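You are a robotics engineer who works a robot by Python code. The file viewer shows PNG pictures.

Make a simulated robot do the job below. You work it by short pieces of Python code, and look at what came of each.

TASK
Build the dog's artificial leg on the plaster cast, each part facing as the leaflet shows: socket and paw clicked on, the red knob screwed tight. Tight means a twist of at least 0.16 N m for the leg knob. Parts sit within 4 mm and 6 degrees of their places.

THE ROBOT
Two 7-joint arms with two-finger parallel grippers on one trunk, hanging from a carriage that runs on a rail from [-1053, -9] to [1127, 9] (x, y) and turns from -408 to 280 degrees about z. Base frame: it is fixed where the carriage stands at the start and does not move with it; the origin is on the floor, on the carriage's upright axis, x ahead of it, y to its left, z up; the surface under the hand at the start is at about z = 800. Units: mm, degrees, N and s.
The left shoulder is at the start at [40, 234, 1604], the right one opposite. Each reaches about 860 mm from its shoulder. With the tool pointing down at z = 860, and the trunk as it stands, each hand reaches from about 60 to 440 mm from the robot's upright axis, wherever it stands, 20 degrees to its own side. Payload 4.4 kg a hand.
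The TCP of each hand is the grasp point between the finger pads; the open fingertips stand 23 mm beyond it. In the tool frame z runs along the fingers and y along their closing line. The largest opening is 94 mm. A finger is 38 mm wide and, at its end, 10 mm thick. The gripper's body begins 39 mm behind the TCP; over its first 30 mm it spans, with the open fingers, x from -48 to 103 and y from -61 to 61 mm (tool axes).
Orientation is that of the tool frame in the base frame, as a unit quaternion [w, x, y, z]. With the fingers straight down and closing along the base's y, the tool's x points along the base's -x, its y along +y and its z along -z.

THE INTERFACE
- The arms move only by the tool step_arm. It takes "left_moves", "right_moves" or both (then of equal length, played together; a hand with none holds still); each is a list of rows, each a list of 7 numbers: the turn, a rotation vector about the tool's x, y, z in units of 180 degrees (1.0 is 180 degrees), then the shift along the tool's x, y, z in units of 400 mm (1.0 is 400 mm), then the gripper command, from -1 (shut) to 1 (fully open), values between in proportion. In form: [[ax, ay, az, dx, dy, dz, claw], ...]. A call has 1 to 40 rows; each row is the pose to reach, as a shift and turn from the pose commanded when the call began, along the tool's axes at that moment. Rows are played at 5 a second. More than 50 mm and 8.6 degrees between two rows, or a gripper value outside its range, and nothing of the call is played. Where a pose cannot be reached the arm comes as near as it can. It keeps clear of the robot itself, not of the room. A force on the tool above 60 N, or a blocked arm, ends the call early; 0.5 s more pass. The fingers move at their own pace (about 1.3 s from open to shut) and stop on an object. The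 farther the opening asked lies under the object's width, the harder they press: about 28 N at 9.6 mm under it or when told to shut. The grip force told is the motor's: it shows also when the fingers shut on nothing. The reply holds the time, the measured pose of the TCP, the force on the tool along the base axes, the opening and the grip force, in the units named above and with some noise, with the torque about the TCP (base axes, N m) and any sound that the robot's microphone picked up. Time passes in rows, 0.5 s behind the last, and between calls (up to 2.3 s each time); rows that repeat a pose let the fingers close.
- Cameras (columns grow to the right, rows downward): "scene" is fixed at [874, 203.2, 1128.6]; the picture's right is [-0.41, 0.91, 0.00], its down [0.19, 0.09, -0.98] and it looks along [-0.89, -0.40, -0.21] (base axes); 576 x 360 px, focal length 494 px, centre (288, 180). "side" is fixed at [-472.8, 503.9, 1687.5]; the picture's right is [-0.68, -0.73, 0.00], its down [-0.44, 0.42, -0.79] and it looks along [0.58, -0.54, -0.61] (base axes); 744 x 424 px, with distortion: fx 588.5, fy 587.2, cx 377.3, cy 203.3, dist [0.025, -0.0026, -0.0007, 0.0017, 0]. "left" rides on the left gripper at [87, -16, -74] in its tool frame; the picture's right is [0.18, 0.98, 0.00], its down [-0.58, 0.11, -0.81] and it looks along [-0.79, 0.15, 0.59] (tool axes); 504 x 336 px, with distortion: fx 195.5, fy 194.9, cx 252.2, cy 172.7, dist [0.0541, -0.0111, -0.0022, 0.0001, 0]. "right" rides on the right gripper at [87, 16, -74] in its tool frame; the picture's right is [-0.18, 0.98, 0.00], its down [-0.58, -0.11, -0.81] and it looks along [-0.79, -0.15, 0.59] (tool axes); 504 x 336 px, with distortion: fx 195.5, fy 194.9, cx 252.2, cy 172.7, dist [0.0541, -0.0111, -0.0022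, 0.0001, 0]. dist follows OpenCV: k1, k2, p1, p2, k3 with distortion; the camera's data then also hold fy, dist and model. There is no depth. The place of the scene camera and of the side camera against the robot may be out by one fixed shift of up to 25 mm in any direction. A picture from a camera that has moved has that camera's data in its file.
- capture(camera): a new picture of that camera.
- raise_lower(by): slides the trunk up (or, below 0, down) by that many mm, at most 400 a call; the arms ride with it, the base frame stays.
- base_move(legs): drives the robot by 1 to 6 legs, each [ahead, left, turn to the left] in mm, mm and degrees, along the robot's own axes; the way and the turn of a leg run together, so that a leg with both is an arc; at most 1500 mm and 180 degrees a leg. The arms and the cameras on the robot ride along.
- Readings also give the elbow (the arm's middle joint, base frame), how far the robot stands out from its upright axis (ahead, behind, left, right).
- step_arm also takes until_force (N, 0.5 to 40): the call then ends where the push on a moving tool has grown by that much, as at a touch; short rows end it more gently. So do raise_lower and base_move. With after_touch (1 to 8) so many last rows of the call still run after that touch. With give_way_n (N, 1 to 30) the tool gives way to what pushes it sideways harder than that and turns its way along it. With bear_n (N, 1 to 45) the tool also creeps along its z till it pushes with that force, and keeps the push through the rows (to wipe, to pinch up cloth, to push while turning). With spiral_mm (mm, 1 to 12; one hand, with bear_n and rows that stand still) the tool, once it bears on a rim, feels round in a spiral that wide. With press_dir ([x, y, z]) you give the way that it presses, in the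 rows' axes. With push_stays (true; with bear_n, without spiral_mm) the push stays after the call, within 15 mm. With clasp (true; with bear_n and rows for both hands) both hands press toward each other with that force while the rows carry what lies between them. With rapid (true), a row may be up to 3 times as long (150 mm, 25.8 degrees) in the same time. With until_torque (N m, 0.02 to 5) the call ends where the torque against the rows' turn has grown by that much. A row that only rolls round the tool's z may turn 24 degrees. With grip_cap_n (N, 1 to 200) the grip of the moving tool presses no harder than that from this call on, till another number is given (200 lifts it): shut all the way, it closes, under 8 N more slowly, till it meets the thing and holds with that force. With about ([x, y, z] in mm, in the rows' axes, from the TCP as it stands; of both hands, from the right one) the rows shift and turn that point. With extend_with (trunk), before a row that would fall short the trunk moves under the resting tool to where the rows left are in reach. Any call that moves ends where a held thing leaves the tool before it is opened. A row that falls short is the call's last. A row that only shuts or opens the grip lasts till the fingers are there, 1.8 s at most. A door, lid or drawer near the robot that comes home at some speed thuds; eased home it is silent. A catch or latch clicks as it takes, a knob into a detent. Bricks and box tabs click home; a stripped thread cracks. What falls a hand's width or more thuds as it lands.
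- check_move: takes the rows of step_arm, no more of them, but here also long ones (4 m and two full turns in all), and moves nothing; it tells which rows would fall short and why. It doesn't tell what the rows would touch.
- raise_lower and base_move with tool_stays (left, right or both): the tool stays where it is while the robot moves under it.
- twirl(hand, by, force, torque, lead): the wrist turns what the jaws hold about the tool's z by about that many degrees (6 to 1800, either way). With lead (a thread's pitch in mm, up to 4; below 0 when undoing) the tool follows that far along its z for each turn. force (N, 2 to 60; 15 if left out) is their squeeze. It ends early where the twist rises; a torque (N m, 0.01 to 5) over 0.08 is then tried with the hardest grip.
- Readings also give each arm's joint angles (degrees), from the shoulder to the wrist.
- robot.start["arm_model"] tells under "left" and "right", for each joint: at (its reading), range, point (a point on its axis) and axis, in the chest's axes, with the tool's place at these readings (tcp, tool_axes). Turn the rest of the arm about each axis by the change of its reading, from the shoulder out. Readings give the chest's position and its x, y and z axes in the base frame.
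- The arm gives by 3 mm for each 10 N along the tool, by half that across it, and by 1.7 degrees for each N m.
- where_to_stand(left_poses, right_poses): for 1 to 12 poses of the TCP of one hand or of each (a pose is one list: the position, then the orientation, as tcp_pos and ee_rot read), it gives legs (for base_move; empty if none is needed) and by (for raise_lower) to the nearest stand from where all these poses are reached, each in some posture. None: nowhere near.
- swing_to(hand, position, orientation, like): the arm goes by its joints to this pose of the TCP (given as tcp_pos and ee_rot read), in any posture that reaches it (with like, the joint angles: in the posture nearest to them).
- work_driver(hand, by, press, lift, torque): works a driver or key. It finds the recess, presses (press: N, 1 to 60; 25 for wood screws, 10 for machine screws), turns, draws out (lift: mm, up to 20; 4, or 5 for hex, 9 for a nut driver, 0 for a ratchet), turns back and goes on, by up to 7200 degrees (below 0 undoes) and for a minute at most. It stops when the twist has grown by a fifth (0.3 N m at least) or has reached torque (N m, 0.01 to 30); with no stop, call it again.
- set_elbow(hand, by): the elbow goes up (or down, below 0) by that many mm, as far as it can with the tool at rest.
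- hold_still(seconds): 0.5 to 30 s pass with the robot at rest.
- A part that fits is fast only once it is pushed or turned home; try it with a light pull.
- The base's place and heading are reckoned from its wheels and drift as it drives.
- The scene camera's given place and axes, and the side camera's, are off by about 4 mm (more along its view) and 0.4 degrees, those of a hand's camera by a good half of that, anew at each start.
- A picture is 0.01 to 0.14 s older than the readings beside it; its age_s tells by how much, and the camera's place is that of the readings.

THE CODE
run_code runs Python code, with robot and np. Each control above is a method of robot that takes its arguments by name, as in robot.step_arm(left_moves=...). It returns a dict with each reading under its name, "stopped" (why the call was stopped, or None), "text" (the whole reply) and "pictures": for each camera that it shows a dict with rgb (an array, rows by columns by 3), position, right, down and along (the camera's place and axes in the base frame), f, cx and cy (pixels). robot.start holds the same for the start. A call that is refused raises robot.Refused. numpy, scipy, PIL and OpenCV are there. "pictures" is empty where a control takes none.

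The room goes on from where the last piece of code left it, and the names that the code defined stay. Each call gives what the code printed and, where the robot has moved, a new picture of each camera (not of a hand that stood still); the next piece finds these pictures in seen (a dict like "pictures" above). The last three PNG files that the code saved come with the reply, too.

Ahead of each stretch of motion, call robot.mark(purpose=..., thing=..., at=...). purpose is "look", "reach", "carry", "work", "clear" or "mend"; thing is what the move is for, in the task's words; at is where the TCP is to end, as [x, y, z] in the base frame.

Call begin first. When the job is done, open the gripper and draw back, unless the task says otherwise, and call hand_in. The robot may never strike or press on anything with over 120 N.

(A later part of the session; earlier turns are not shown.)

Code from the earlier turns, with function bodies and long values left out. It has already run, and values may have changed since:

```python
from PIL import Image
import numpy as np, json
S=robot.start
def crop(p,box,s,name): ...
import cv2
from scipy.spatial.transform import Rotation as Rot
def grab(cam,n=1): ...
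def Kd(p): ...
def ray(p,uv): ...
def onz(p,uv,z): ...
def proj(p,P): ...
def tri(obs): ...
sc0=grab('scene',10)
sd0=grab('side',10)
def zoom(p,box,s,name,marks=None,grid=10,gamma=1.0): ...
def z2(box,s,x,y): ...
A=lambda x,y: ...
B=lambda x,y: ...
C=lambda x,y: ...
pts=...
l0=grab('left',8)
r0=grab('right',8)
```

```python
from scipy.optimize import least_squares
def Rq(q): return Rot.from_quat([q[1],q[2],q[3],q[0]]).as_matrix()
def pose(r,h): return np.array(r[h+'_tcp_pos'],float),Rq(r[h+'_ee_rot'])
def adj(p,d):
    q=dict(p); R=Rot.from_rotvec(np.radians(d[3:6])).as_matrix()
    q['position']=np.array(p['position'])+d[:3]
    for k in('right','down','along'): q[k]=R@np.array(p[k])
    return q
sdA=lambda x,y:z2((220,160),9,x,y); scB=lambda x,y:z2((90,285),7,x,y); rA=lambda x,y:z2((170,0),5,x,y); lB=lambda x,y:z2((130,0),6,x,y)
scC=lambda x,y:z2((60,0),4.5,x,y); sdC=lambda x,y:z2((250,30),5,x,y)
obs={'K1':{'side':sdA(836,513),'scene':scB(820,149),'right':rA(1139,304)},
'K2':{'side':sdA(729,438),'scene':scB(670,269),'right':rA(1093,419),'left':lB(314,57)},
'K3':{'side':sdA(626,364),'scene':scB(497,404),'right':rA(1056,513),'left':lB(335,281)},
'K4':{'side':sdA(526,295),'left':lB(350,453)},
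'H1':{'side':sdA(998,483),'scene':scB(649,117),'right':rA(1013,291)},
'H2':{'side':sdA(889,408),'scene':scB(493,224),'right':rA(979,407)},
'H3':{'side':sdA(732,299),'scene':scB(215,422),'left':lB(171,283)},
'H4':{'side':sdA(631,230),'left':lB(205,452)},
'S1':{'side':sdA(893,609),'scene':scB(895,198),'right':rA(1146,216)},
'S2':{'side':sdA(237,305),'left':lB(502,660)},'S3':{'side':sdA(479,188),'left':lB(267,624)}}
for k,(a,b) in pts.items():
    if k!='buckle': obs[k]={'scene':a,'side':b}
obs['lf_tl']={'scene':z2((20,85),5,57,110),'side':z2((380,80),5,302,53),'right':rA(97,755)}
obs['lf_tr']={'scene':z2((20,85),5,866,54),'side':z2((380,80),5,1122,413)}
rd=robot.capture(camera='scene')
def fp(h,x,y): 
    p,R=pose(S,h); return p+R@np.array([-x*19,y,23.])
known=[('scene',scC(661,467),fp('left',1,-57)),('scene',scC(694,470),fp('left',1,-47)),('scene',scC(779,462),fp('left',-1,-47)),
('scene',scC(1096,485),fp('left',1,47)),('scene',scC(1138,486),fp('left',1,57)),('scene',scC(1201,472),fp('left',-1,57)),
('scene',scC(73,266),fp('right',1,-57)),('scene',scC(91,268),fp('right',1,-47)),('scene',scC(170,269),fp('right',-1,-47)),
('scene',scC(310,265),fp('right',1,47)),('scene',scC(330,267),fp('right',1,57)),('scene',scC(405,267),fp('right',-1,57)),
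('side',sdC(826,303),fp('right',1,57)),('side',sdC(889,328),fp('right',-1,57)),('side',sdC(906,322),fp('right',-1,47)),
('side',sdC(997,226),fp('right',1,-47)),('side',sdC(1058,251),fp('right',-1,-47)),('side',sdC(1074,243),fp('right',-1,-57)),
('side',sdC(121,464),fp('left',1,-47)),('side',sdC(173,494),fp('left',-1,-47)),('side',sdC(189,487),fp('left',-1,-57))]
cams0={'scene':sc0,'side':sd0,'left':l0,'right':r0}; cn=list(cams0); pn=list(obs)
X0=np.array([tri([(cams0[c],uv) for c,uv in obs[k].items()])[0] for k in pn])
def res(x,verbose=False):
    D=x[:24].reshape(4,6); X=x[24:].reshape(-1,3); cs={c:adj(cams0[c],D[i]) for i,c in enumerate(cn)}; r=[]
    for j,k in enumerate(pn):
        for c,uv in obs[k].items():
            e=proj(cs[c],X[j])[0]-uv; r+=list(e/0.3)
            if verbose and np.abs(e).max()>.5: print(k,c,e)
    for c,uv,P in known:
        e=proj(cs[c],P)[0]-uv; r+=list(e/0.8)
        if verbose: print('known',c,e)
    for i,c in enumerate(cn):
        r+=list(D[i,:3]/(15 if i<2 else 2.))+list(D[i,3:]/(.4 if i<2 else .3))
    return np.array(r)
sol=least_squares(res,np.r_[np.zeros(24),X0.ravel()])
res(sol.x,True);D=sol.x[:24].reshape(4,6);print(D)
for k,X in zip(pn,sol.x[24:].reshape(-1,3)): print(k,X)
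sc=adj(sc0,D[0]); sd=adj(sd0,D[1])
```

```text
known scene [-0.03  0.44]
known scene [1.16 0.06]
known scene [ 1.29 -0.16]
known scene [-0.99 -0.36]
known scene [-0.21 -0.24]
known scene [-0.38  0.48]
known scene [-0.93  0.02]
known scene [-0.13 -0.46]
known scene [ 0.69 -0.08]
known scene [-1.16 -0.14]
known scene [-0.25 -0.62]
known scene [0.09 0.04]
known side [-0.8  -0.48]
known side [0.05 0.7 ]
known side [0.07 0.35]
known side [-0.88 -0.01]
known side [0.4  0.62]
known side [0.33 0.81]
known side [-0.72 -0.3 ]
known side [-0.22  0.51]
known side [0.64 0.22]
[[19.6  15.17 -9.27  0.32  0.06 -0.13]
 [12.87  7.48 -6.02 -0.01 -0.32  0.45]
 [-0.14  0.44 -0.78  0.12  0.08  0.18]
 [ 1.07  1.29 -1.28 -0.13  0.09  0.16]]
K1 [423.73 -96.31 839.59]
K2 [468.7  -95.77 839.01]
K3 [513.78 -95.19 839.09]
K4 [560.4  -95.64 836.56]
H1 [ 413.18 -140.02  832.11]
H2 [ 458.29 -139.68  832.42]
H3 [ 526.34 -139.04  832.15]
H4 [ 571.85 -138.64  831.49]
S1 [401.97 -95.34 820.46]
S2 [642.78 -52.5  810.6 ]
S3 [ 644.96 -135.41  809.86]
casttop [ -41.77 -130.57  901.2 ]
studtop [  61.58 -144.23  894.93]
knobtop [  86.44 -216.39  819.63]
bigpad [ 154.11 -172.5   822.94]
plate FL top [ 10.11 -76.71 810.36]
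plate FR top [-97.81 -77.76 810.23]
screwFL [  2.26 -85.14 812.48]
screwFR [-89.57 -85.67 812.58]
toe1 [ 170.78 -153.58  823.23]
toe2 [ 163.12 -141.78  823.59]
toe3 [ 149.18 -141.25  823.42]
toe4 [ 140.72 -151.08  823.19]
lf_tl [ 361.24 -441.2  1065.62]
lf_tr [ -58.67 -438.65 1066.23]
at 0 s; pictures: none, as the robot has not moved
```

```python
def unwarp(p,O,U,V,w,h,s):
    a,b=np.meshgrid(np.arange(int(w*s))/s,np.arange(int(h*s))/s)
    P=O+a[...,None]*U+b[...,None]*V
    uv=proj(p,P.reshape(-1,3)).reshape(a.shape+(2,)).astype(np.float32)
    return cv2.remap(p['rgb'],uv[...,0],uv[...,1],cv2.INTER_CUBIC)
tl=np.array([361.24,-441.2,1065.6]);tr=np.array([-58.67,-438.65,1066.2])
bl=tri([(sc,z2((20,85),5,498,1005)),(sd,z2((320,200),5,360,33))]);br=tri([(sc,z2((20,85),5,1165,645)),(sd,z2((380,80),5,778,1088))]);print(bl,br)
U=(tr-tl)/np.linalg.norm(tr-tl);V=br[0]-tr;V-=U*(U@V);h=np.linalg.norm(V);V/=h;print(h,V)
im=unwarp(sd,tl,U,V,420,h,3.3);Image.fromarray((255*(im/255.)**.8).astype(np.uint8)).save('a.png')
im=unwarp(sc,tl,U,V,420,h,3.3);Image.fromarray((255*(im/255.)**.7).astype(np.uint8)).save('b.png')
E=lambda x,y:z2((330,205),14,x,y)
bp={'hub top +x+y':(B(368,197),E(838,283)),'hub top -x+y':(B(487,115),E(972,362)),'hub top -x-y':(B(410,108),E(1028,322)),'hub top +x-y':(B(283,186),E(897,244)),
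'hub bot -x+y':(B(490,335),E(972,490)),'hole':(B(427,257),E(900,400)),'tip top':(B(1042,378),E(275,522)),'peg top +x+y':(B(1033,541),E(127,546)),'peg top -x+y':(B(1078,503),E(178,577)),'peg bot -x+y':(B(1078,590),E(182,625))}
for k,(a,b) in bp.items(): print(k,*tri([(sc,a),(sd,b)]))
```

```text
(array([ 362.81, -291.06,  803.73]), [0.7, 0.7]) (array([ -58.38, -288.74,  806.29]), [0.8, 0.8])
300.04539384712837 [ 0.    0.5  -0.87]
hub top +x+y [ 289.99 -213.62  830.14] [0.1, 0.1]
hub top -x+y [ 260.18 -215.07  830.79] [0.0, 0.0]
hub top -x-y [ 260.71 -227.78  830.64] [0.9, 0.9]
hub top +x-y [ 290.4  -227.09  830.02] [0.7, 0.7]
hub bot -x+y [ 261.35 -216.15  800.54] [1.5, 1.5]
hole [ 275.13 -214.27  815.32] [1.0, 1.0]
tip top [ 305.98 -106.04  831.05] [0.8, 0.8]
peg top +x+y [327.98 -94.33 820.47] [0.5, 0.5]
peg top -x+y [316.38 -94.92 820.59] [0.1, 0.1]
peg bot -x+y [316.63 -95.19 809.77] [0.2, 0.2]
at 0 s; pictures: a.png, b.png
```

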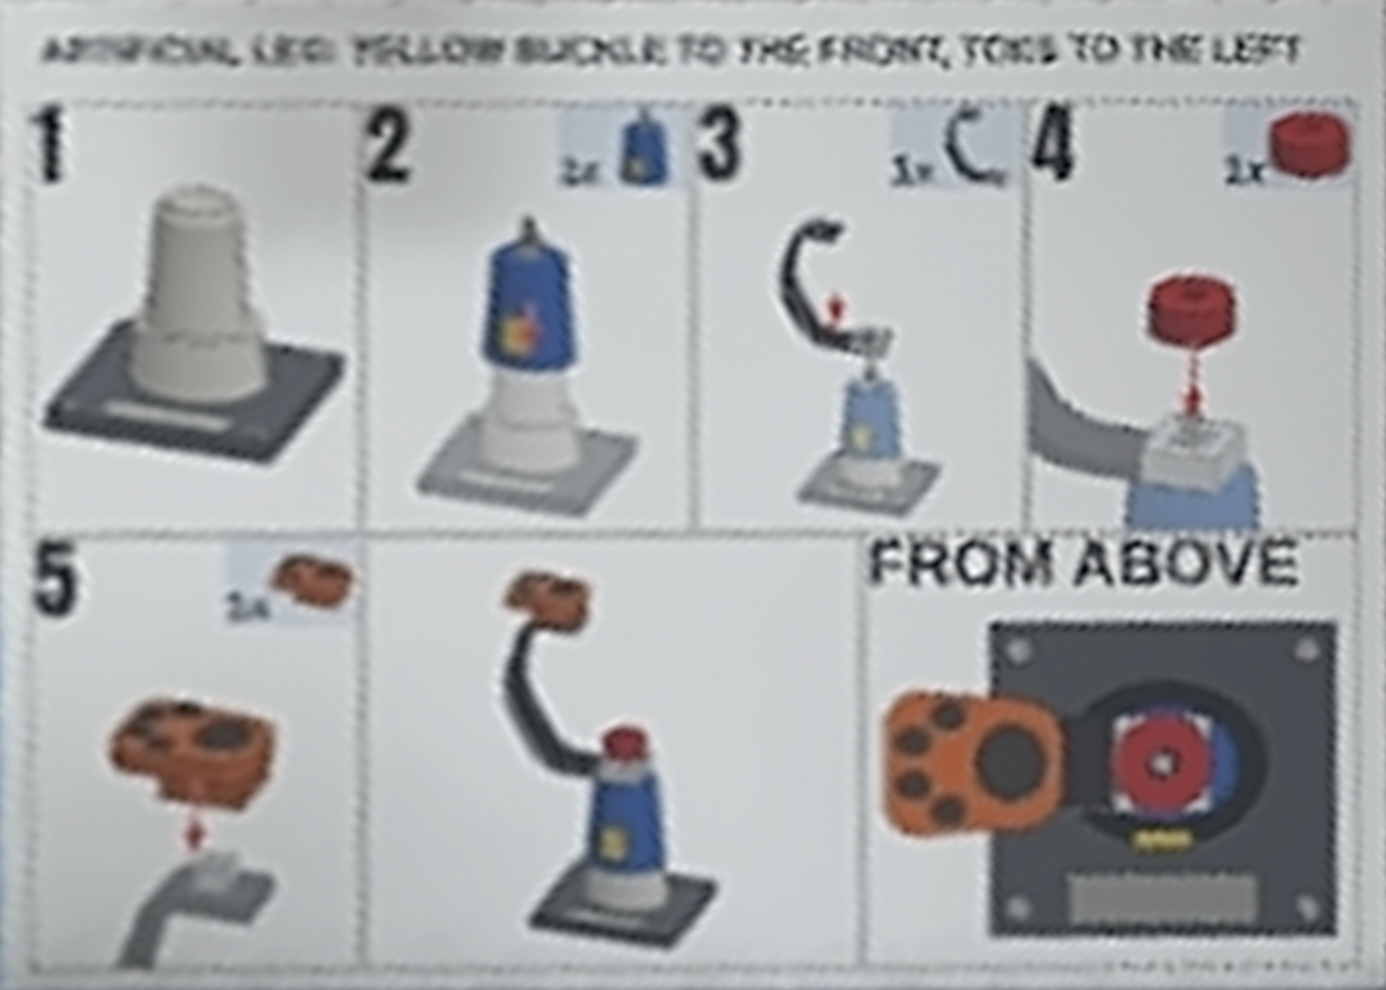

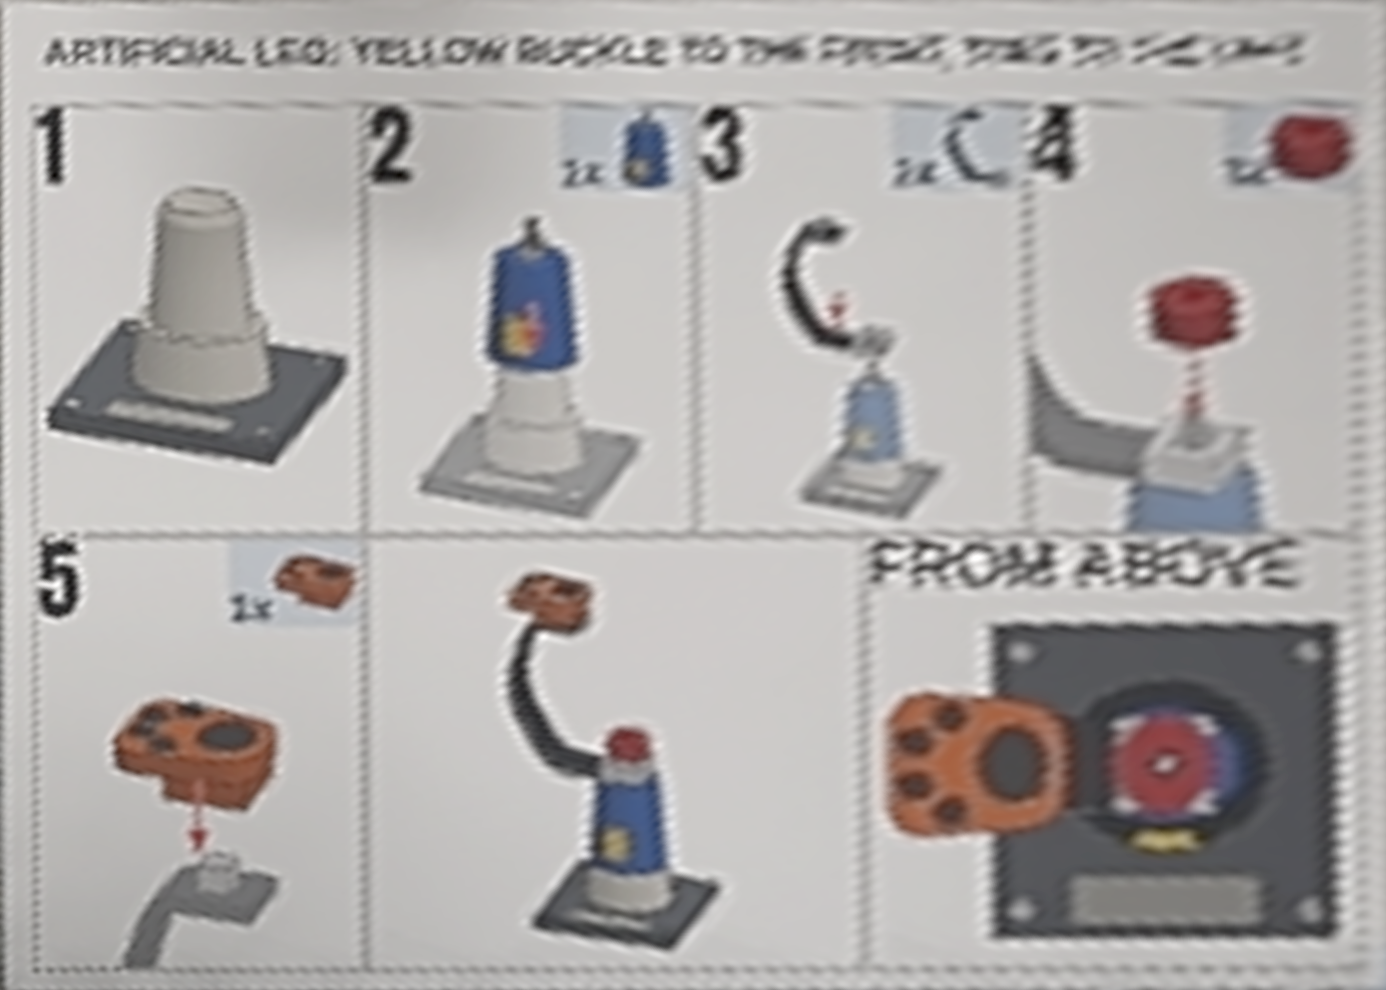

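```python
zoom(sd0,(440,0,744,424),3,'a.png',gamma=.6,grid=20)
zoom(sc0,(0,0,576,360),2.4,'b.png',gamma=.6,grid=20)
zoom(sd0,(130,0,460,220),4,'c.png',gamma=.6,grid=20)
```

```text
at 0 s; pictures: a.png, b.png, c.png
```

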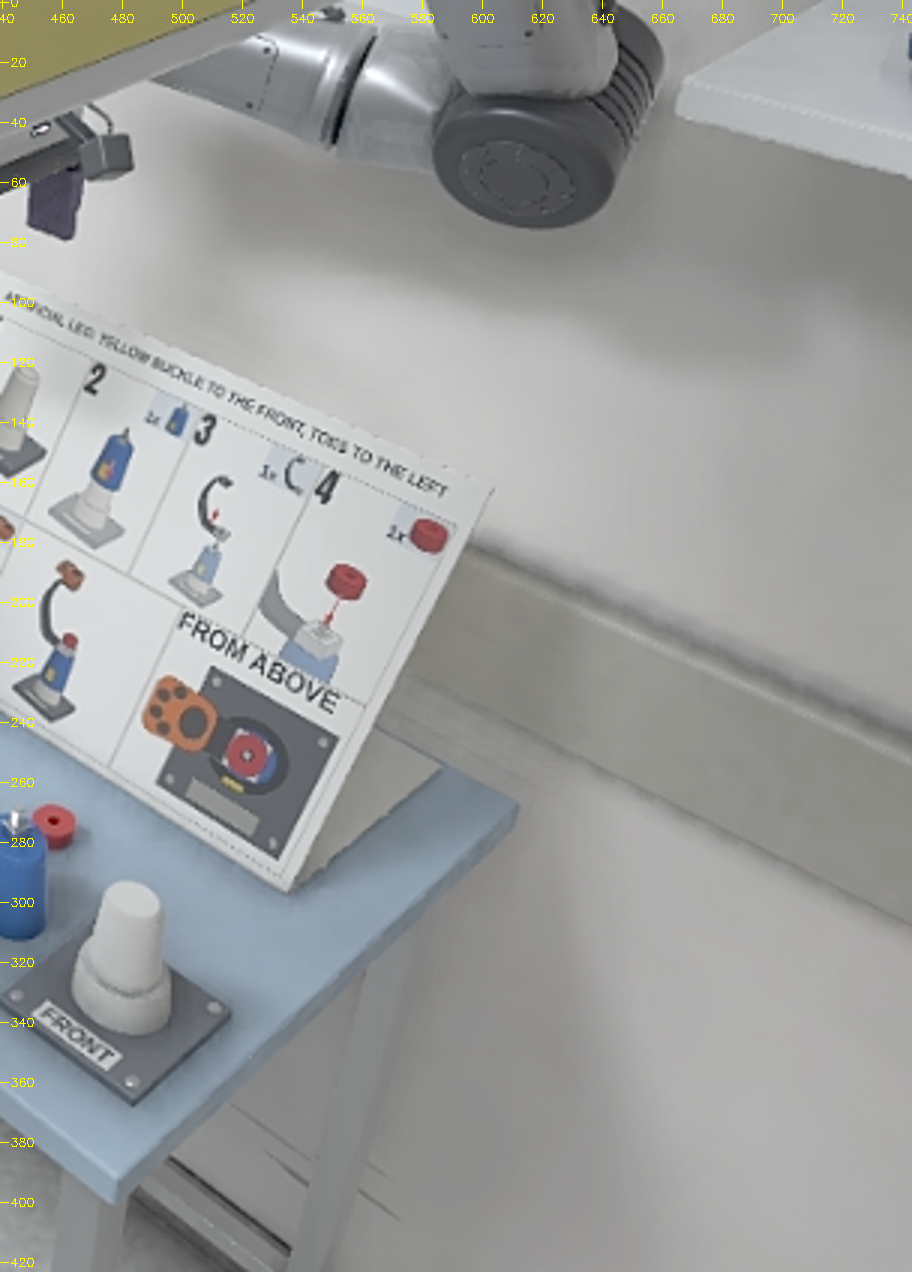

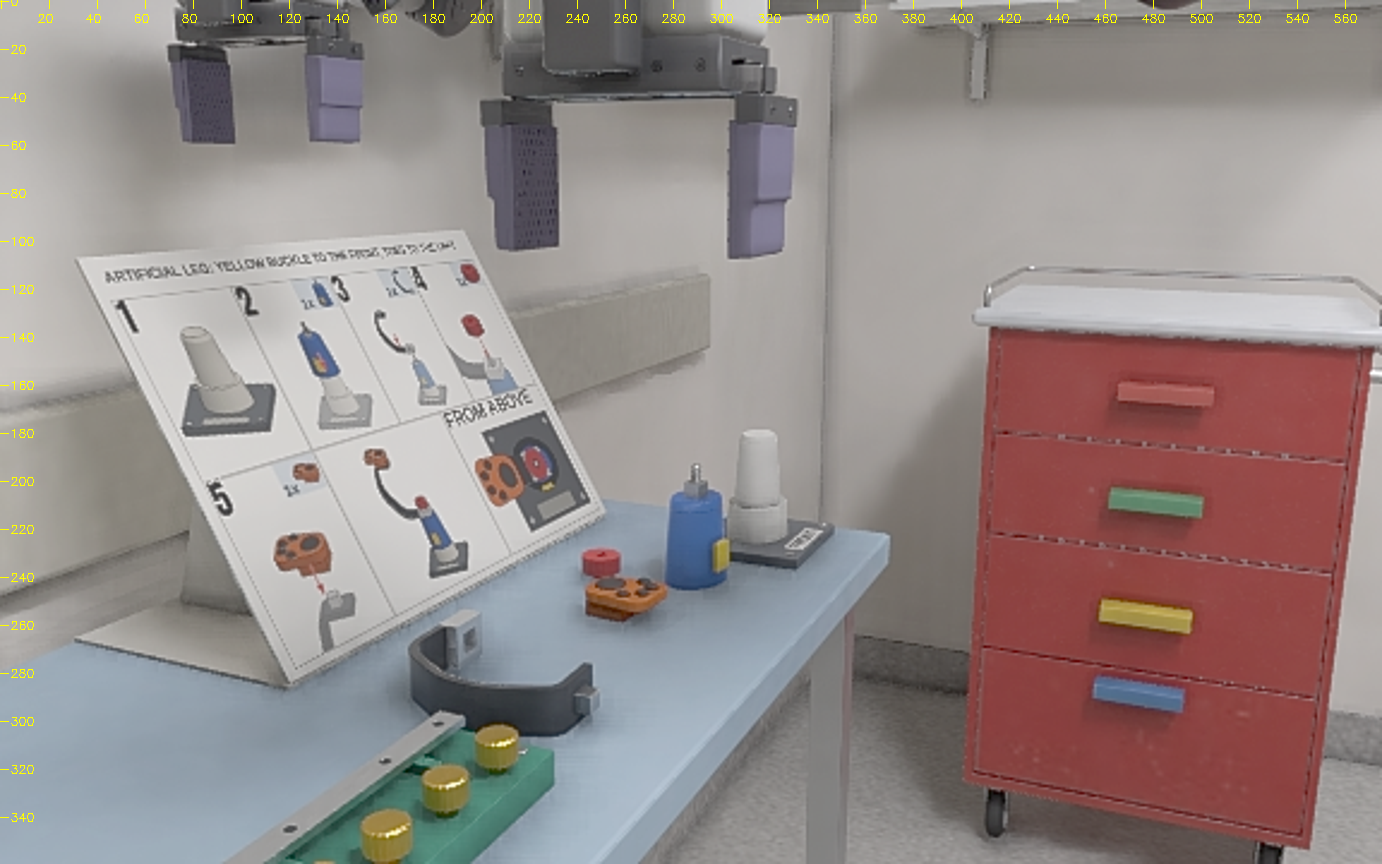

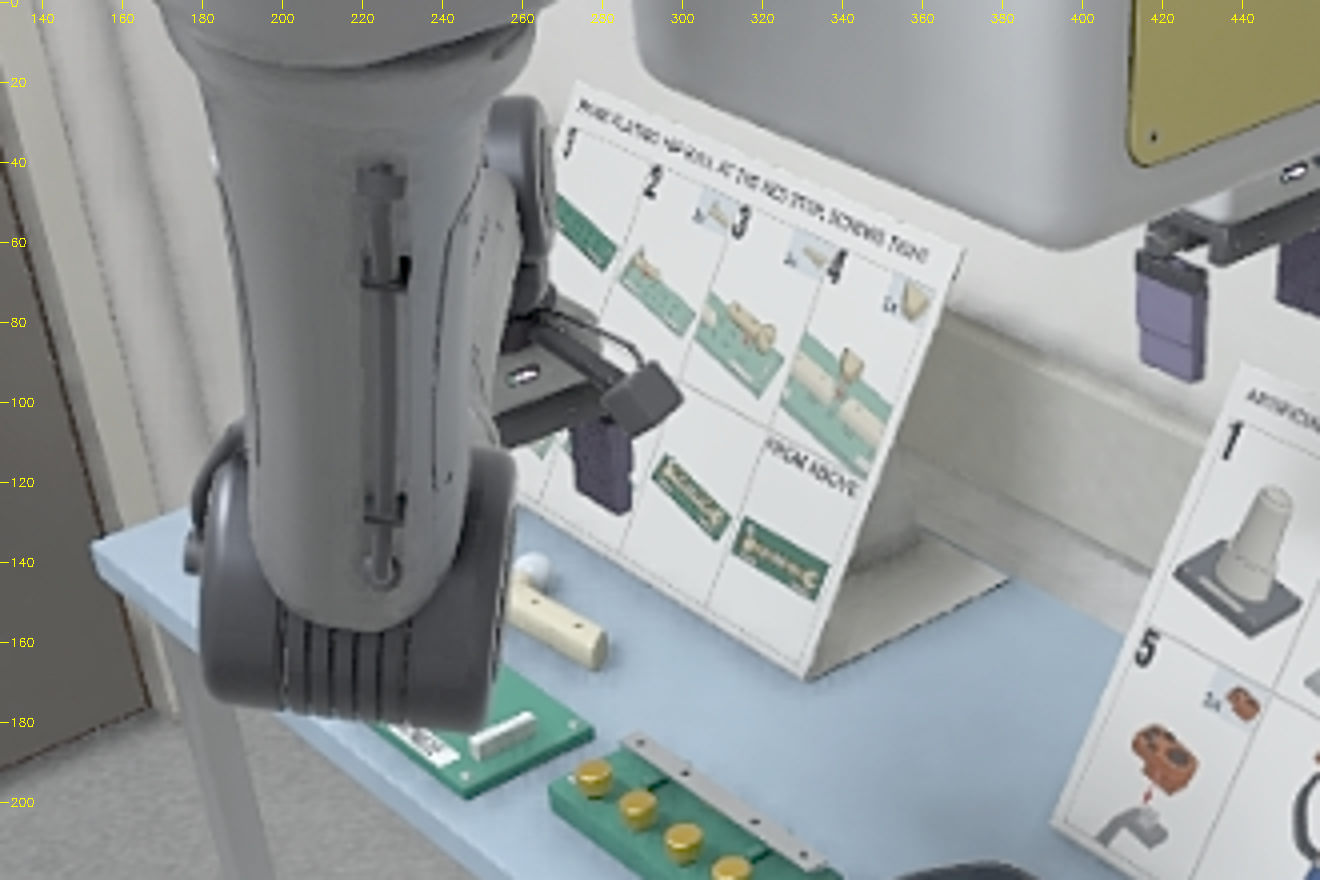

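```python
def ony(p,uv,y):
    o,v=ray(p,uv); return o+v*(y-o[1])/v[1]
print('room corner floor',onz(sc,(341,282),0))
for y in(-560,-600,-640,-680): print(y,'rail top sc',ony(sc,(295,113),y),ony(sc,(10,168),y),'sd',ony(sd,(600,183),y),ony(sd,(740,250),y))
# shelf corner
for a in [(357,3),(335,3)]: print(tri([(sc,a),(sd,(665,32))]))
for z in (1300,1350,1400,1450): print(z,onz(sd,(666,28),z),onz(sd,(700,0),z))
print('table',onz(sd,(613,267),801),onz(sd,(478,396),801),onz(sc,(370,222),801))
# top views at z=830.5
def top(p,x0,x1,y0,y1,z,s): return unwarp(p,np.array([x1,y0,z]),np.array([-1.,0,0]),np.array([0,1.,0]),x1-x0,y1-y0,s)
def topimg(ps,x0,x1,y0,y1,z,s,name,g=.6,step=10,marks=None):
    ims=[]
    for p in ps:
        im=(255*(top(p,x0,x1,y0,y1,z,s)/255.)**g).astype(np.uint8)
        for x in range(int(np.ceil(x0/step))*step,int(x1),step):
            a=int((x1-x)*s); cv2.putText(im,str(x),(a-12,12),0,.35,(255,255,0),1)
            for y in range(int(np.ceil(y0/step))*step,int(y1),step):
                b=int((y-y0)*s); cv2.circle(im,(a,b),1,(255,255,0),-1); cv2.putText(im,str(y),(0,b+4),0,.35,(255,255,0),1)
        if marks is not None:
            for m in marks: cv2.circle(im,(int(round((x1-m[0])*s)),int(round((m[1]-y0)*s))),1,(0,255,0),-1)
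        ims.append(im)
    Image.fromarray(np.hstack(ims)).save(name)
rr=adj(r0,D[3])
topimg([sc,sd,rr],250,385,-240,-80,830.5,4,'a.png')
```

```text
room corner floor [-1527.34  -528.62     0.  ]
-560 rail top sc [-939.36 -560.    957.83] [ 319.39 -560.    953.96] sd [ -11.23 -560.    935.5 ] [-302.99 -560.    930.42]
-600 rail top sc [-1033.55  -600.     949.53] [ 289.89 -600.    945.46] sd [   5.53 -600.    907.65] [-297.13 -600.    902.38]
-640 rail top sc [-1127.75  -640.     941.23] [ 260.38 -640.    936.96] sd [  22.28 -640.    879.8 ] [-291.27 -640.    874.34]
-680 rail top sc [-1221.94  -680.     932.93] [ 230.87 -680.    928.46] sd [  39.03 -680.    851.95] [-285.41 -680.    846.3 ]
(array([-221.06, -136.75, 1351.8 ]), [86.1, 86.1])
(array([-204.71, -180.35, 1344.26]), [78.1, 78.1])
1300 [ -58.82 -537.46 1300.  ] [ -34.43 -722.09 1300.  ]
1350 [-111.39 -399.99 1350.  ] [ -90.2  -560.42 1350.  ]
1400 [-163.97 -262.52 1400.  ] [-145.97 -398.76 1400.  ]
1450 [-216.54 -125.05 1450.  ] [-201.74 -237.09 1450.  ]
table [-116.16 -491.2   801.  ] [-126.56  -27.58  801.  ] [-122.01  -33.59  801.  ]
at 0 s; pictures: a.png
```

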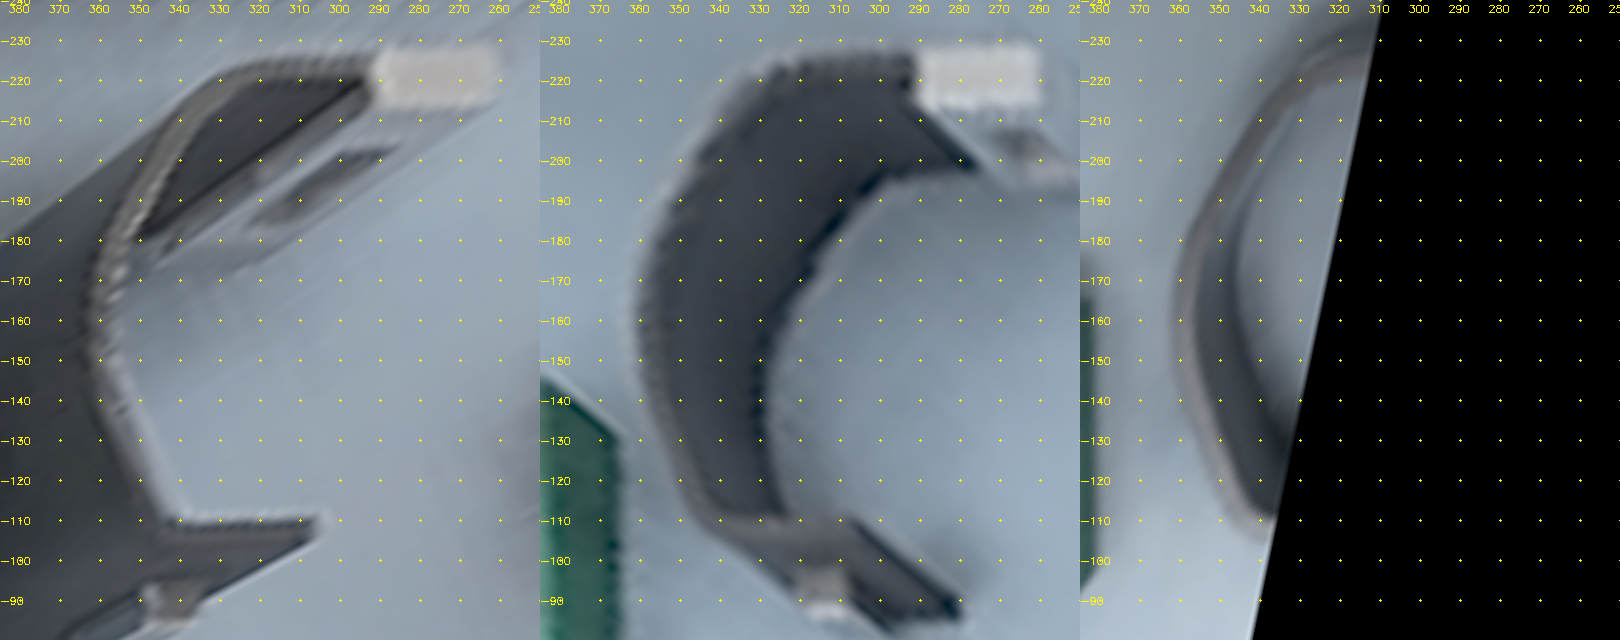

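```python
AM=S['arm_model']
def fk(h,q):
    m=AM[h]; R=np.eye(3); t=np.zeros(3); P=[];Ax=[]
    for i in range(7):
        p=np.array(m['point'][i]);a=np.array(m['axis'][i]);a=a/np.linalg.norm(a)
        P.append(R@p+t);Ax.append(R@a)
        Ri=Rot.from_rotvec(a*np.radians(q[i]-m['at'][i])).as_matrix()
        t=t+R@(p-Ri@p);R=R@Ri
    return R@np.array(m['tcp'])+t,R@np.array(m['tool_axes']).T,np.array(P),np.array(Ax)
def Rz(a): return Rot.from_euler('z',a,degrees=True).as_matrix()
def Rx(a): return Rot.from_euler('x',a,degrees=True).as_matrix()
def Ry(a): return Rot.from_euler('y',a,degrees=True).as_matrix()
R0=np.diag([-1.,1,-1])
def quat(R):
    x,y,z,w=Rot.from_matrix(R).as_quat(); return [w,x,y,z]
def ik(h,p,R,base,q0,qn=None,it=60,k=0.1):
    # base: (x,heading,chest z)
    Rb=Rz(base[1]); pc=Rb.T@(np.array(p)-np.array([base[0],0,base[2]])); Rc=Rb.T@R
    q=np.array(q0,float); rg=np.array(AM[h]['range'])
    for n in range(it):
        t,Rt,P,Ax=fk(h,q)
        e=np.r_[(pc-t)/300,Rot.from_matrix(Rc@Rt.T).as_rotvec()]
        J=np.vstack([np.cross(Ax,t-P).T/300,Ax.T])
        Jp=J.T@np.linalg.inv(J@J.T+1e-3*np.eye(6)); dq=Jp@e
        if qn is not None and n<it-6: dq+=(np.eye(7)-Jp@J)@np.radians(np.array(qn)-q)*k
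        s=np.abs(dq).max()
        if s>.3: dq*=.3/s
        q=np.clip(q+np.degrees(dq),rg[:,0],rg[:,1])
        if qn is None and np.linalg.norm(e)<1e-4: break
    t,Rt,P,Ax=fk(h,q)
    return q,np.linalg.norm(pc-t)+np.degrees(Rot.from_matrix(Rc@Rt.T).magnitude()),(P@Rb.T)+np.array([base[0],0,base[2]])
def rows_from(p0,R0_,poses,grips):
    out=[]
    for (p,R),g in zip(poses,grips):
        out.append([*map(float,Rot.from_matrix(R0_.T@R).as_rotvec()/np.pi),*map(float,R0_.T@(np.array(p)-p0)/400),float(g)])
    return out
p,R=pose(S,'right')
r=robot.check_move(right_moves=rows_from(p,R,[((61,-144,1000),R0),((61,-144,860),R0),((-42,-131,960),R0),((-42,-131,890),R0)],[1]*4))
print(r)
print(robot.where_to_stand(right_poses=[[61,-144,860,*quat(R0)],[-42,-131,890,*quat(R0)],[86,-216,830,*quat(Ry(-35)@R0)],[154,-163,830,*quat(R0)]]))
```

```text
{'stopped': None, 'text': 'every row is in reach', 'every row is in reach': '', 'pictures': {}}
{'stopped': None, 'text': 'legs: []\nby: -100.0', 'legs': [], 'by': -100.0, 'pictures': {}}
at 0 s; pictures: scene, side
```

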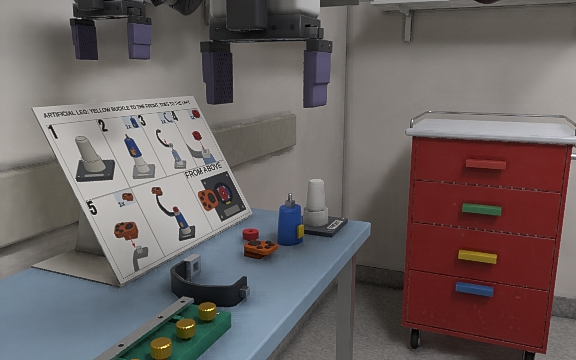

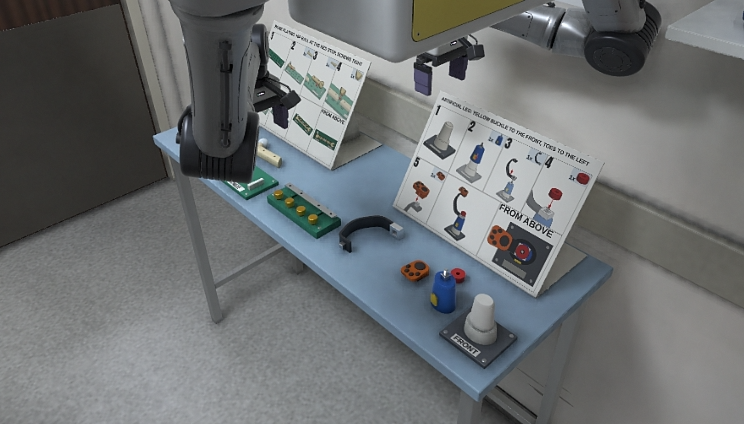

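```python
zoom(sc0,(150,0,420,50),5,'a.png',gamma=.8)
o1,v1=ray(sc,(357,3));o2,v2=ray(sd,(665,37))
t=np.linalg.solve(np.array([[v1[1],-v2[1]],[v1[2],-v2[2]]]),(o2-o1)[1:]);print(o1+t[0]*v1,o2+t[1]*v2)
print(ony(sc,(206,24),-535))
def scan(h,p,R,base,n=60,seed=0):
    rng=np.random.default_rng(seed);out=[]
    rg=np.array(AM[h]['range'])
    for i in range(n):
        q0=np.array([0,30,0,80,0,-40,0.])+rng.normal(size=7)*[30,20,50,20,70,50,70]
        q,e,P=ik(h,p,R,base,np.clip(q0,rg[:,0],rg[:,1]))
        if e<.5: out.append((q,P[3],np.min(np.minimum(q-rg[:,0],rg[:,1]-q))))
    return out
def Rtool(z,x):
    z=np.array(z,float);z/=np.linalg.norm(z);x=np.array(x,float);x-=z*(x@z);x/=np.linalg.norm(x);return np.stack([x,np.cross(z,x),z],1)
a=25;Rpick=Rtool([0,-np.sin(np.radians(a)),-np.cos(np.radians(a))],[0,1,0]);Rplace=Rx(90)@Rpick
for base in [(100,-90,1560),(0,0,1560)]:
  print(base)
  for nm,h,p,R in [('pick','left',(359,-155,832),Rpick),('place','left',(41,-148,987),Rplace),('pick','right',(359,-155,832),Rpick),('place','right',(41,-148,987),Rplace)]:
    o=scan(h,p,R,base,30);o.sort(key=lambda t:-t[2]);print(nm,h,len(o))
    for q,e,m in o[:4]: print('   ',q.round(),e.round(),round(m))
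```

```text
[-951.32 -322.34 1366.11] [-143.41 -322.34 1366.11]
[-271.38 -535.   1241.65]
(100, -90, 1560)
pick left 25
    [  2.  38. -85.  78. -31. -43. 109.] [ 542.  -52. 1247.] 61
    [ -9.  36. -66.  78. -32. -37.  96.] [ 532.   -1. 1243.] 57
    [-16.  33. -53.  78. -31. -33.  85.] [ 516.   34. 1239.] 50
    [-19.  31. -48.  78. -30. -32.  80.] [ 508.   46. 1238.] 47
place left 10
    [  19.   -0.  -75.   60.   77. -100.   59.] [ 301. -170. 1209.] 15
    [  18.   -1.  -74.   60. -104.  101. -121.] [ 300. -166. 1207.] 14
    [  13.   -3.  -64.   60.   66. -107.   57.] [ 289. -139. 1200.] 8
    [  11.   -4.  -60.   60. -119.  109. -124.] [ 283. -128. 1198.] 6
pick right 0
place right 12
    [  18.   16.  -74.   76.   80. -101.   57.] [-212. -159. 1212.] 14
    [  15.   16.  -70.   76. -104.  104. -124.] [-207. -144. 1206.] 11
    [  10.   14.  -61.   76.   69. -110.   55.] [-196. -120. 1198.] 5
    [   7.   12.  -55.   76.   63. -113.   53.] [-185. -102. 1193.] 2
(0, 0, 1560)
pick left 0
place left 0
pick right 16
    [ 17.   2. -52.  40.  -2. -68. 139.] [ 169. -223. 1207.] 25
    [ 16.   1. -46.  40.  -6. -68. 137.] [ 162. -217. 1205.] 24
    [ 15.   0. -45.  40.  -8. -68. 136.] [ 160. -215. 1204.] 23
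    [ 13.  -2. -34.  40. -17. -67. 131.] [ 149. -201. 1202.] 21
place right 26
    [-26.  45. -51.  98. 122. -30.  46.] [ -67. -484. 1300.] 40
    [-28.  44. -49.  98. 119. -31.  47.] [ -74. -480. 1299.] 38
    [ -32.   41.  -41.   98.  -69.   36. -128.] [ -99. -464. 1297.] 34
    [ -22.   47.  -58.   98.  -51.   27. -139.] [ -47. -492. 1301.] 33
at 0 s; pictures: a.png
```

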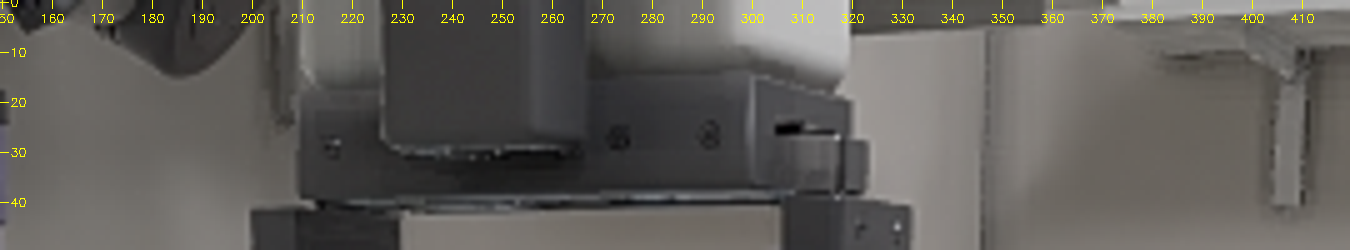

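```python
from scipy.spatial.transform import Slerp
def interp(a,b,n):
    s=Slerp([0,1],Rot.from_matrix([a[1],b[1]]))
    return [(np.array(a[0])+(np.array(b[0],float)-a[0])*t,s(t).as_matrix()) for t in np.arange(1,n+1)/n]
def sim(h,q,base,keys,n=8,qn=None):
    t,R,_,_=fk(h,q);Rb=Rz(base[1]);cur=(Rb@t+[base[0],0,base[2]],Rb@R);rg=np.array(AM[h]['range']);out=[]
    for nm,p,R in keys:
        em=0;mm=99
        for pp,RR in interp(cur,(p,R),n):
            q,e,P=ik(h,pp,RR,base,q,it=12);em=max(em,e);mm=min(mm,np.min(np.minimum(q-rg[:,0],rg[:,1]-q)))
        cur=(np.array(p,float),R);out.append((nm,q.round(),P[3].round(),round(em,1),round(mm)))
    return out
CX=np.array([-43.,-131])
def knobR(psi,th): return Rz(psi)@Ry(-th)@R0
def bladeR(a): return Rtool([0,-np.sin(np.radians(a)),-np.cos(np.radians(a))],[0,1,0])
qL=np.array(S['left_joint angles']);qR=np.array(S['right_joint angles'])
for base in [(100,-90,1560),(60,-100,1560),(100,-110,1560)]:
    print('==',base)
    for a in(35,):
        for o in sim('left',qL,base,[('hov',(359,-100,1000),bladeR(a)),('pick',(359,-155,832),bladeR(a)),('up',(340,-150,950),bladeR(a)),('over',(41,-148,1030),Rx(90)@bladeR(a)),('place',(41,-148,987),Rx(90)@bladeR(a))]): print(a,*o)
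    Rs=Rz(-90)@R0
    for o in sim('right',qR,base,[('hov',(61,-144,1000),Rs),('sock',(61,-144,860),Rs),('cast',(-43,-131,970),Rs),('cast',(-43,-131,900),Rs),('knob',(86,-216,832),knobR(-20,35)),('k0',(-53,-131,960),knobR(0,35)),('k+',(-48,-140,960),knobR(70,35)),('k-',(-48,-122,960),knobR(-70,35)),('paw',(154,-163,830),Rz(-90)@R0),('paw2',(10,-131,1065),Rz(-175)@R0)]): print(*o)
```

```text
== (100, -90, 1560)
35 hov [-45.  40. -34. 115. -43. -43.  79.] [ 563.  153. 1332.] 0.0 19
35 pick [-26.  23. -33.  74. -58. -22.  91.] [ 464.   92. 1233.] 0.0 23
35 up [-34.  35. -38. 105. -39. -41.  76.] [ 532.  117. 1282.] 0.0 32
35 over [   3.   -3.  -50.   80.   45. -115.   60.] [ 288.  -77. 1189.] 8.6 0
35 place [   5.   -4.  -53.   69.   46. -110.   55.] [ 285.  -93. 1191.] 1.5 0
hov [-26.   5. -40. 110. -12. -87.  40.] [-150.  101. 1212.] 0.0 17
sock [-18.   2. -39.  79. -11. -63.  43.] [-131.   55. 1196.] 0.0 25
cast [-29.  18. -33. 112.  -2. -78.  38.] [-235.  114. 1232.] 0.0 28
cast [-26.  16. -34.  96.  -2. -67.  38.] [-219.   95. 1220.] 0.0 34
knob [  6.  17. -75.  64.  19. -16.  -8.] [-212.  -88. 1195.] 0.0 39
k0 [ 11.  49. -90. 105.  25. -22. -17.] [-398.  -90. 1297.] 0.0 39
k+ [  58.   21. -147.   98.   85.  -23.  -85.] [-252. -330. 1351.] 0.3 0
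k- [-42.  20. -29. 107. -27. -29.  32.] [-246.  179. 1276.] 0.0 4
paw [-13. -16. -27.  56. -26. -54.  40.] [ -16.   15. 1208.] 0.0 7
paw2 [-47. -23. -13. 126. -25. -82.  81.] [  18.  187. 1302.] 0.2 0
== (60, -100, 1560)
35 hov [-56.  40. -27. 113. -53. -40.  96.] [ 552.  105. 1372.] 0.0 10
35 pick [-33.  25. -27.  73. -71. -22. 111.] [ 455.   56. 1254.] 0.0 13
35 up [-44.  36. -30. 104. -47. -38.  91.] [ 524.   77. 1317.] 0.0 22
35 over [  -3.    6.  -43.   90.   49. -115.   62.] [ 298.  -89. 1185.] 2.2 0
35 place [  -1.    5.  -45.   81.   48. -110.   57.] [ 291.  -98. 1185.] 0.0 0
hov [-21.   1. -49. 103. -15. -88.  37.] [-142.  109. 1202.] 0.0 17
sock [-14.  -2. -47.  71. -13. -64.  41.] [-128.   61. 1192.] 0.0 21
cast [-22.  14. -42. 107.  -5. -82.  34.] [-224.  130. 1210.] 0.0 23
cast [-19.  11. -42.  92.  -5. -70.  35.] [-214.  110. 1202.] 0.0 34
knob [ 12.   7. -84.  56.  28. -17. -17.] [-208.  -73. 1193.] 0.0 30
k0 [ 19.  40. -96. 103.  34. -29. -26.] [-410.  -56. 1270.] 0.0 35
k+ [  52.   18. -131.   93.   84.  -42.  -94.] [-316. -251. 1318.] 0.0 16
k- [-31.  22. -43. 105. -27. -36.  33.] [-270.  184. 1245.] 0.0 18
paw [ -7. -21. -39.  41. -26. -52.  46.] [ -27.   -8. 1216.] 0.0 2
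paw2 [-45. -23. -22. 120. -32. -82.  81.] [  15.  188. 1297.] 0.2 0
== (100, -110, 1560)
35 hov [-54.  38. -37. 112. -59. -53. 108.] [ 590.   29. 1361.] 0.0 12
35 pick [-33.  26. -38.  73. -68. -37. 123.] [ 500.  -12. 1256.] 0.0 14
35 up [-44.  35. -37. 104. -53. -49. 104.] [ 562.    8. 1314.] 0.0 22
35 over [  -5.    3.  -37.   91.   48. -113.   65.] [ 312. -108. 1184.] 0.0 2
35 place [  -4.    3.  -38.   81.   46. -107.   60.] [ 304. -117. 1184.] 0.0 3
hov [-18.   4. -50. 104. -11. -89.  29.] [-103.  137. 1198.] 0.0 17
sock [-12.   0. -49.  73. -10. -65.  32.] [ -93.   91. 1190.] 0.0 23
cast [-18.  16. -43. 106.  -1. -83.  25.] [-180.  157. 1205.] 0.0 25
cast [-15.  14. -43.  91.  -1. -71.  25.] [-171.  137. 1198.] 0.0 34
knob [ 15.   7. -88.  55.  49. -18. -41.] [-182.  -42. 1197.] 0.0 30
k0 [ 24.  40. -95. 100.  53. -32. -49.] [-379.    4. 1278.] 0.0 35
k+ [  45.   22. -117.   90.   79.  -60. -107.] [-323. -145. 1295.] 0.0 30
k- [-26.  26. -44. 105. -12. -35.  17.] [-228.  217. 1240.] 0.0 34
paw [ -9. -18. -40.  46. -25. -53.  35.] [   4.   28. 1211.] 0.0 5
paw2 [-42. -23. -20. 121. -30. -84.  69.] [  83.  182. 1287.] 0.1 0
at 0 s; pictures: none, as the robot has not moved
```

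```python
def onx(p,uv,x):
    o,v=ray(p,uv); return o+v*(x-o[0])/v[0]
T=np.array(S['left_tcp_pos'])
for nm,uv,x in [('box l',(226,28),48),('box r',(255,30),48),('box r2',(266,29),21),('rail l',(209.5,40),20),('rail r',(300,39),20),('rail top',(300,14),20),('white l',(210,5),25),('white r',(318,5),-25)]:
    print(nm,R0@(onx(sc,uv,T[0]+x)-T))
for base in [(200,-90,1570),(260,-90,1570),(320,-90,1570),(260,-110,1570),(260,-70,1570)]:
    print('==',base);a=35
    Rs=Rz(-90)@R0
    for o in sim('right',qR,base,[('hov',(61,-144,1000),Rs),('sock',(61,-144,860),Rs),('cast',(-43,-131,900),Rs),('hov',(330,-120,1000),bladeR(a)),('pick',(359,-155,832),bladeR(a)),('up',(340,-150,950),bladeR(a)),('over',(41,-148,1030),Rx(90)@bladeR(a)),('place',(41,-148,987),Rx(90)@bladeR(a)),('knob',(86,-216,832),knobR(-20,35)),('k0',(-53,-131,960),knobR(0,40)),('k+',(-48,-140,960),knobR(70,40)),('k-',(-48,-122,960),knobR(-70,40)),('paw',(154,-163,830),Rz(-90)@R0),('paw2',(10,-131,1065),Rz(-175)@R0)]): print(*o)
```

```text
box l [-48.   -15.1  -46.54]
box r [-48.    13.97 -44.05]
box r2 [-21.    11.28 -47.01]
rail l [-20.   -50.57 -38.52]
rail r [-20.    44.78 -37.54]
rail top [-20.    44.53 -58.96]
white l [-25.   -45.75 -70.1 ]
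white r [ 25.    44.55 -71.81]
== (200, -90, 1570)
hov [-31.  14. -29. 115.  -4. -82.  32.] [-111.  123. 1240.] 0.0 18
sock [-22.  10. -30.  83.  -3. -59.  33.] [ -83.   76. 1216.] 0.0 33
cast [-29.  23. -24.  96.   7. -60.  29.] [-168.  105. 1250.] 0.0 34
hov [-36. -17. -45.  82. -73. -50.  68.] [  94.  151. 1273.] 0.0 6
pick [ -4. -23. -47.  20. -85. -45. 115.] [ 133.  -36. 1234.] 61.7 0
up [-25. -16. -47.  68. -70. -51.  77.] [  93.   88. 1241.] 96.3 0
over [ -16.  -16.    4.   97.  -21. -115.   -8.] [  67.   28. 1215.] 76.8 0
place [ -11.  -23.   21.   88.  -40. -115.  -21.] [ 101.   -2. 1222.] 95.4 0
knob [ -17.   -3.   -1.   66.   45.  -45. -101.] [ -16.   39. 1203.] 5.9 0
k0 [ -36.   17.    2.   98.   61.  -69. -109.] [-148.  143. 1262.] 0.0 23
k+ [ -15.   30.  -28.   93.   49.  -94. -137.] [-211.   18. 1243.] 0.0 21
k- [-45. -12.  20. 102.  57. -38. -82.] [  33.  201. 1290.] 0.0 11
paw [-20. -23.   5.  67. -28. -46.   7.] [ 110.   51. 1235.] 11.4 0
paw2 [-43. -23.   6. 130. -12. -83.  66.] [ 109.  173. 1296.] 3.6 0
== (260, -90, 1570)
hov [-33.  19. -22. 117.   3. -79.  28.] [ -85.  133. 1255.] 0.0 18
sock [-25.  14. -24.  85.   2. -57.  26.] [ -52.   86. 1225.] 0.0 31
cast [-31.  27. -18.  95.  14. -57.  22.] [-134.  109. 1264.] 0.0 35
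hov [-44. -16. -34.  92. -71. -39.  57.] [ 147.  188. 1297.] 0.0 7
pick [-11. -21. -36.  31. -94. -39. 110.] [ 176.    2. 1228.] 0.0 2
up [-36. -20. -29.  79. -75. -35.  63.] [ 165.  143. 1273.] 0.0 3
over [ -10.  -23.   28.   98.  -48. -115.  -35.] [ 159.   -6. 1220.] 68.1 0
place [  -8.  -23.   31.   89.  -45. -115.  -30.] [ 157.  -18. 1219.] 81.4 0
knob [ -16.   -6.   15.   66.   43.  -55. -113.] [  54.   33. 1203.] 5.9 0
k0 [ -33.   11.   18.   93.   58.  -83. -120.] [ -53.  133. 1246.] 0.0 19
k+ [ -19.   27.  -14.   91.   43. -100. -149.] [-140.   42. 1243.] 0.0 15
k- [-37. -17.  39. 100.  59. -54. -92.] [ 119.  158. 1265.] 0.0 6
paw [-21. -23.  14.  72. -22. -47.  -7.] [ 165.   55. 1234.] 9.8 0
paw2 [-38. -23.  19. 130.  -5. -86.  56.] [ 163.  153. 1278.] 4.2 0
== (320, -90, 1570)
hov [-36.  23. -14. 117.  10. -76.  23.] [ -56.  141. 1272.] 0.0 19
sock [-26.  18. -18.  85.   8. -55.  20.] [ -18.   92. 1234.] 0.0 31
cast [-32.  30. -13.  92.  21. -54.  15.] [ -95.  110. 1277.] 0.0 34
hov [-50. -18. -23. 100. -62. -29.  42.] [ 214.  212. 1323.] 0.0 5
pick [ -21.  -18.  -20.   48. -100.  -27.   98.] [ 212.   59. 1230.] 0.0 1
up [-42. -22. -17.  88. -65. -24.  46.] [ 235.  168. 1295.] 1.4 0
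over [ -14.   -5.   12.   98.  -17. -115.  -19.] [ 113.   23. 1201.] 82.3 0
place [  -4.  -23.   40.   88.  -49. -115.  -39.] [ 214.  -40. 1217.] 38.1 0
knob [ -12.   -7.   31.   64.   39.  -64. -124.] [ 118.   10. 1199.] 2.4 0
k0 [ -26.    6.   34.   87.   52.  -95. -131.] [  27.   99. 1226.] 0.0 17
k+ [ -20.   24.    0.   87.   36. -105. -162.] [ -64.   50. 1238.] 0.0 10
k- [ -25.  -19.   58.   96.   55.  -70. -100.] [ 181.   96. 1233.] 0.0 4
paw [-19. -23.  25.  75. -16. -48. -21.] [ 220.   48. 1230.] 15.9 0
paw2 [-31. -23.  33. 129.   0. -90.  46.] [ 216.  121. 1256.] 6.1 0
== (260, -110, 1570)
hov [-19.  18. -34. 111.   4. -85.  18.] [ -36.  163. 1219.] 0.0 18
sock [-13.  13. -36.  79.   3. -62.  16.] [ -14.  117. 1204.] 0.0 33
cast [-14.  25. -31.  90.  14. -65.  11.] [ -87.  148. 1227.] 0.0 37
hov [-39.  -7. -47.  91. -60. -42.  46.] [ 163.  219. 1268.] 0.0 16
pick [ -9. -22. -52.  23. -93. -35. 108.] [ 190.   19. 1233.] 0.0 1
up [-33. -13. -41.  77. -65. -35.  51.] [ 186.  173. 1256.] 0.0 5
over [  -6.  -23.   14.   88.  -57. -115.  -37.] [ 159.    0. 1221.] 71.9 0
place [  -4.  -23.   15.   77.  -51. -115.  -30.] [ 154.  -12. 1221.] 72.0 0
knob [  -6.   -8.    5.   56.   33.  -58. -116.] [  72.   34. 1197.] 4.2 0
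k0 [ -16.   10.    7.   88.   46.  -94. -122.] [ -11.  134. 1207.] 0.0 17
k+ [  -1.   20.  -28.   82.   34. -109. -156.] [ -92.   62. 1214.] 0.0 6
k- [-27. -15.  30.  99.  45. -64. -92.] [ 153.  147. 1232.] 0.0 8
paw [-17. -23.   6.  64. -29. -48. -13.] [ 185.   59. 1230.] 8.3 0
paw2 [-29. -23.   8. 124. -16. -91.  46.] [ 208.  128. 1253.] 4.2 0
== (260, -70, 1570)
hov [-49.  15. -11. 119.   2. -69.  37.] [-116.   90. 1307.] 0.0 17
sock [-36.  11. -13.  88.   1. -50.  36.] [ -74.   42. 1255.] 0.0 19
cast [-47.  22.  -8.  96.  12. -47.  33.] [-156.   52. 1308.] 0.0 19
hov [-47. -23. -25.  94. -78. -40.  70.] [ 124.  150. 1316.] 2.4 0
pick [-14. -21. -22.  39. -94. -42. 113.] [ 170.  -16. 1228.] 0.1 0
up [-37. -23. -21.  82. -79. -39.  75.] [ 138.  107. 1281.] 0.6 0
over [ -30.   10.    2.  106.   32. -115.   26.] [ -65.    6. 1235.] 45.2 0
place [ -26.   23.  -13.   96.   46. -111.   35.] [-118.  -47. 1243.] 9.8 0
knob [-14.  35. -56.  70.  51.   2. -37.] [-147. -129. 1252.] 0.0 13
k0 [-18.  64. -74.  93.  44.  17. -35.] [-269. -180. 1387.] 0.0 48
k+ [  50.   47. -147.   96.  -18.    7.    5.] [-129. -386. 1380.] 90.1 0
k- [-61.  17.  -2.  97.  52.   6. -35.] [-149.  126. 1367.] 0.0 5
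paw [-25. -23.  21.  77. -15. -45.   1.] [ 139.   45. 1242.] 11.9 0
paw2 [-51. -23.  25. 132.   7. -77.  70.] [  92.  168. 1329.] 5.3 0
at 0 s; pictures: none, as the robot has not moved
```

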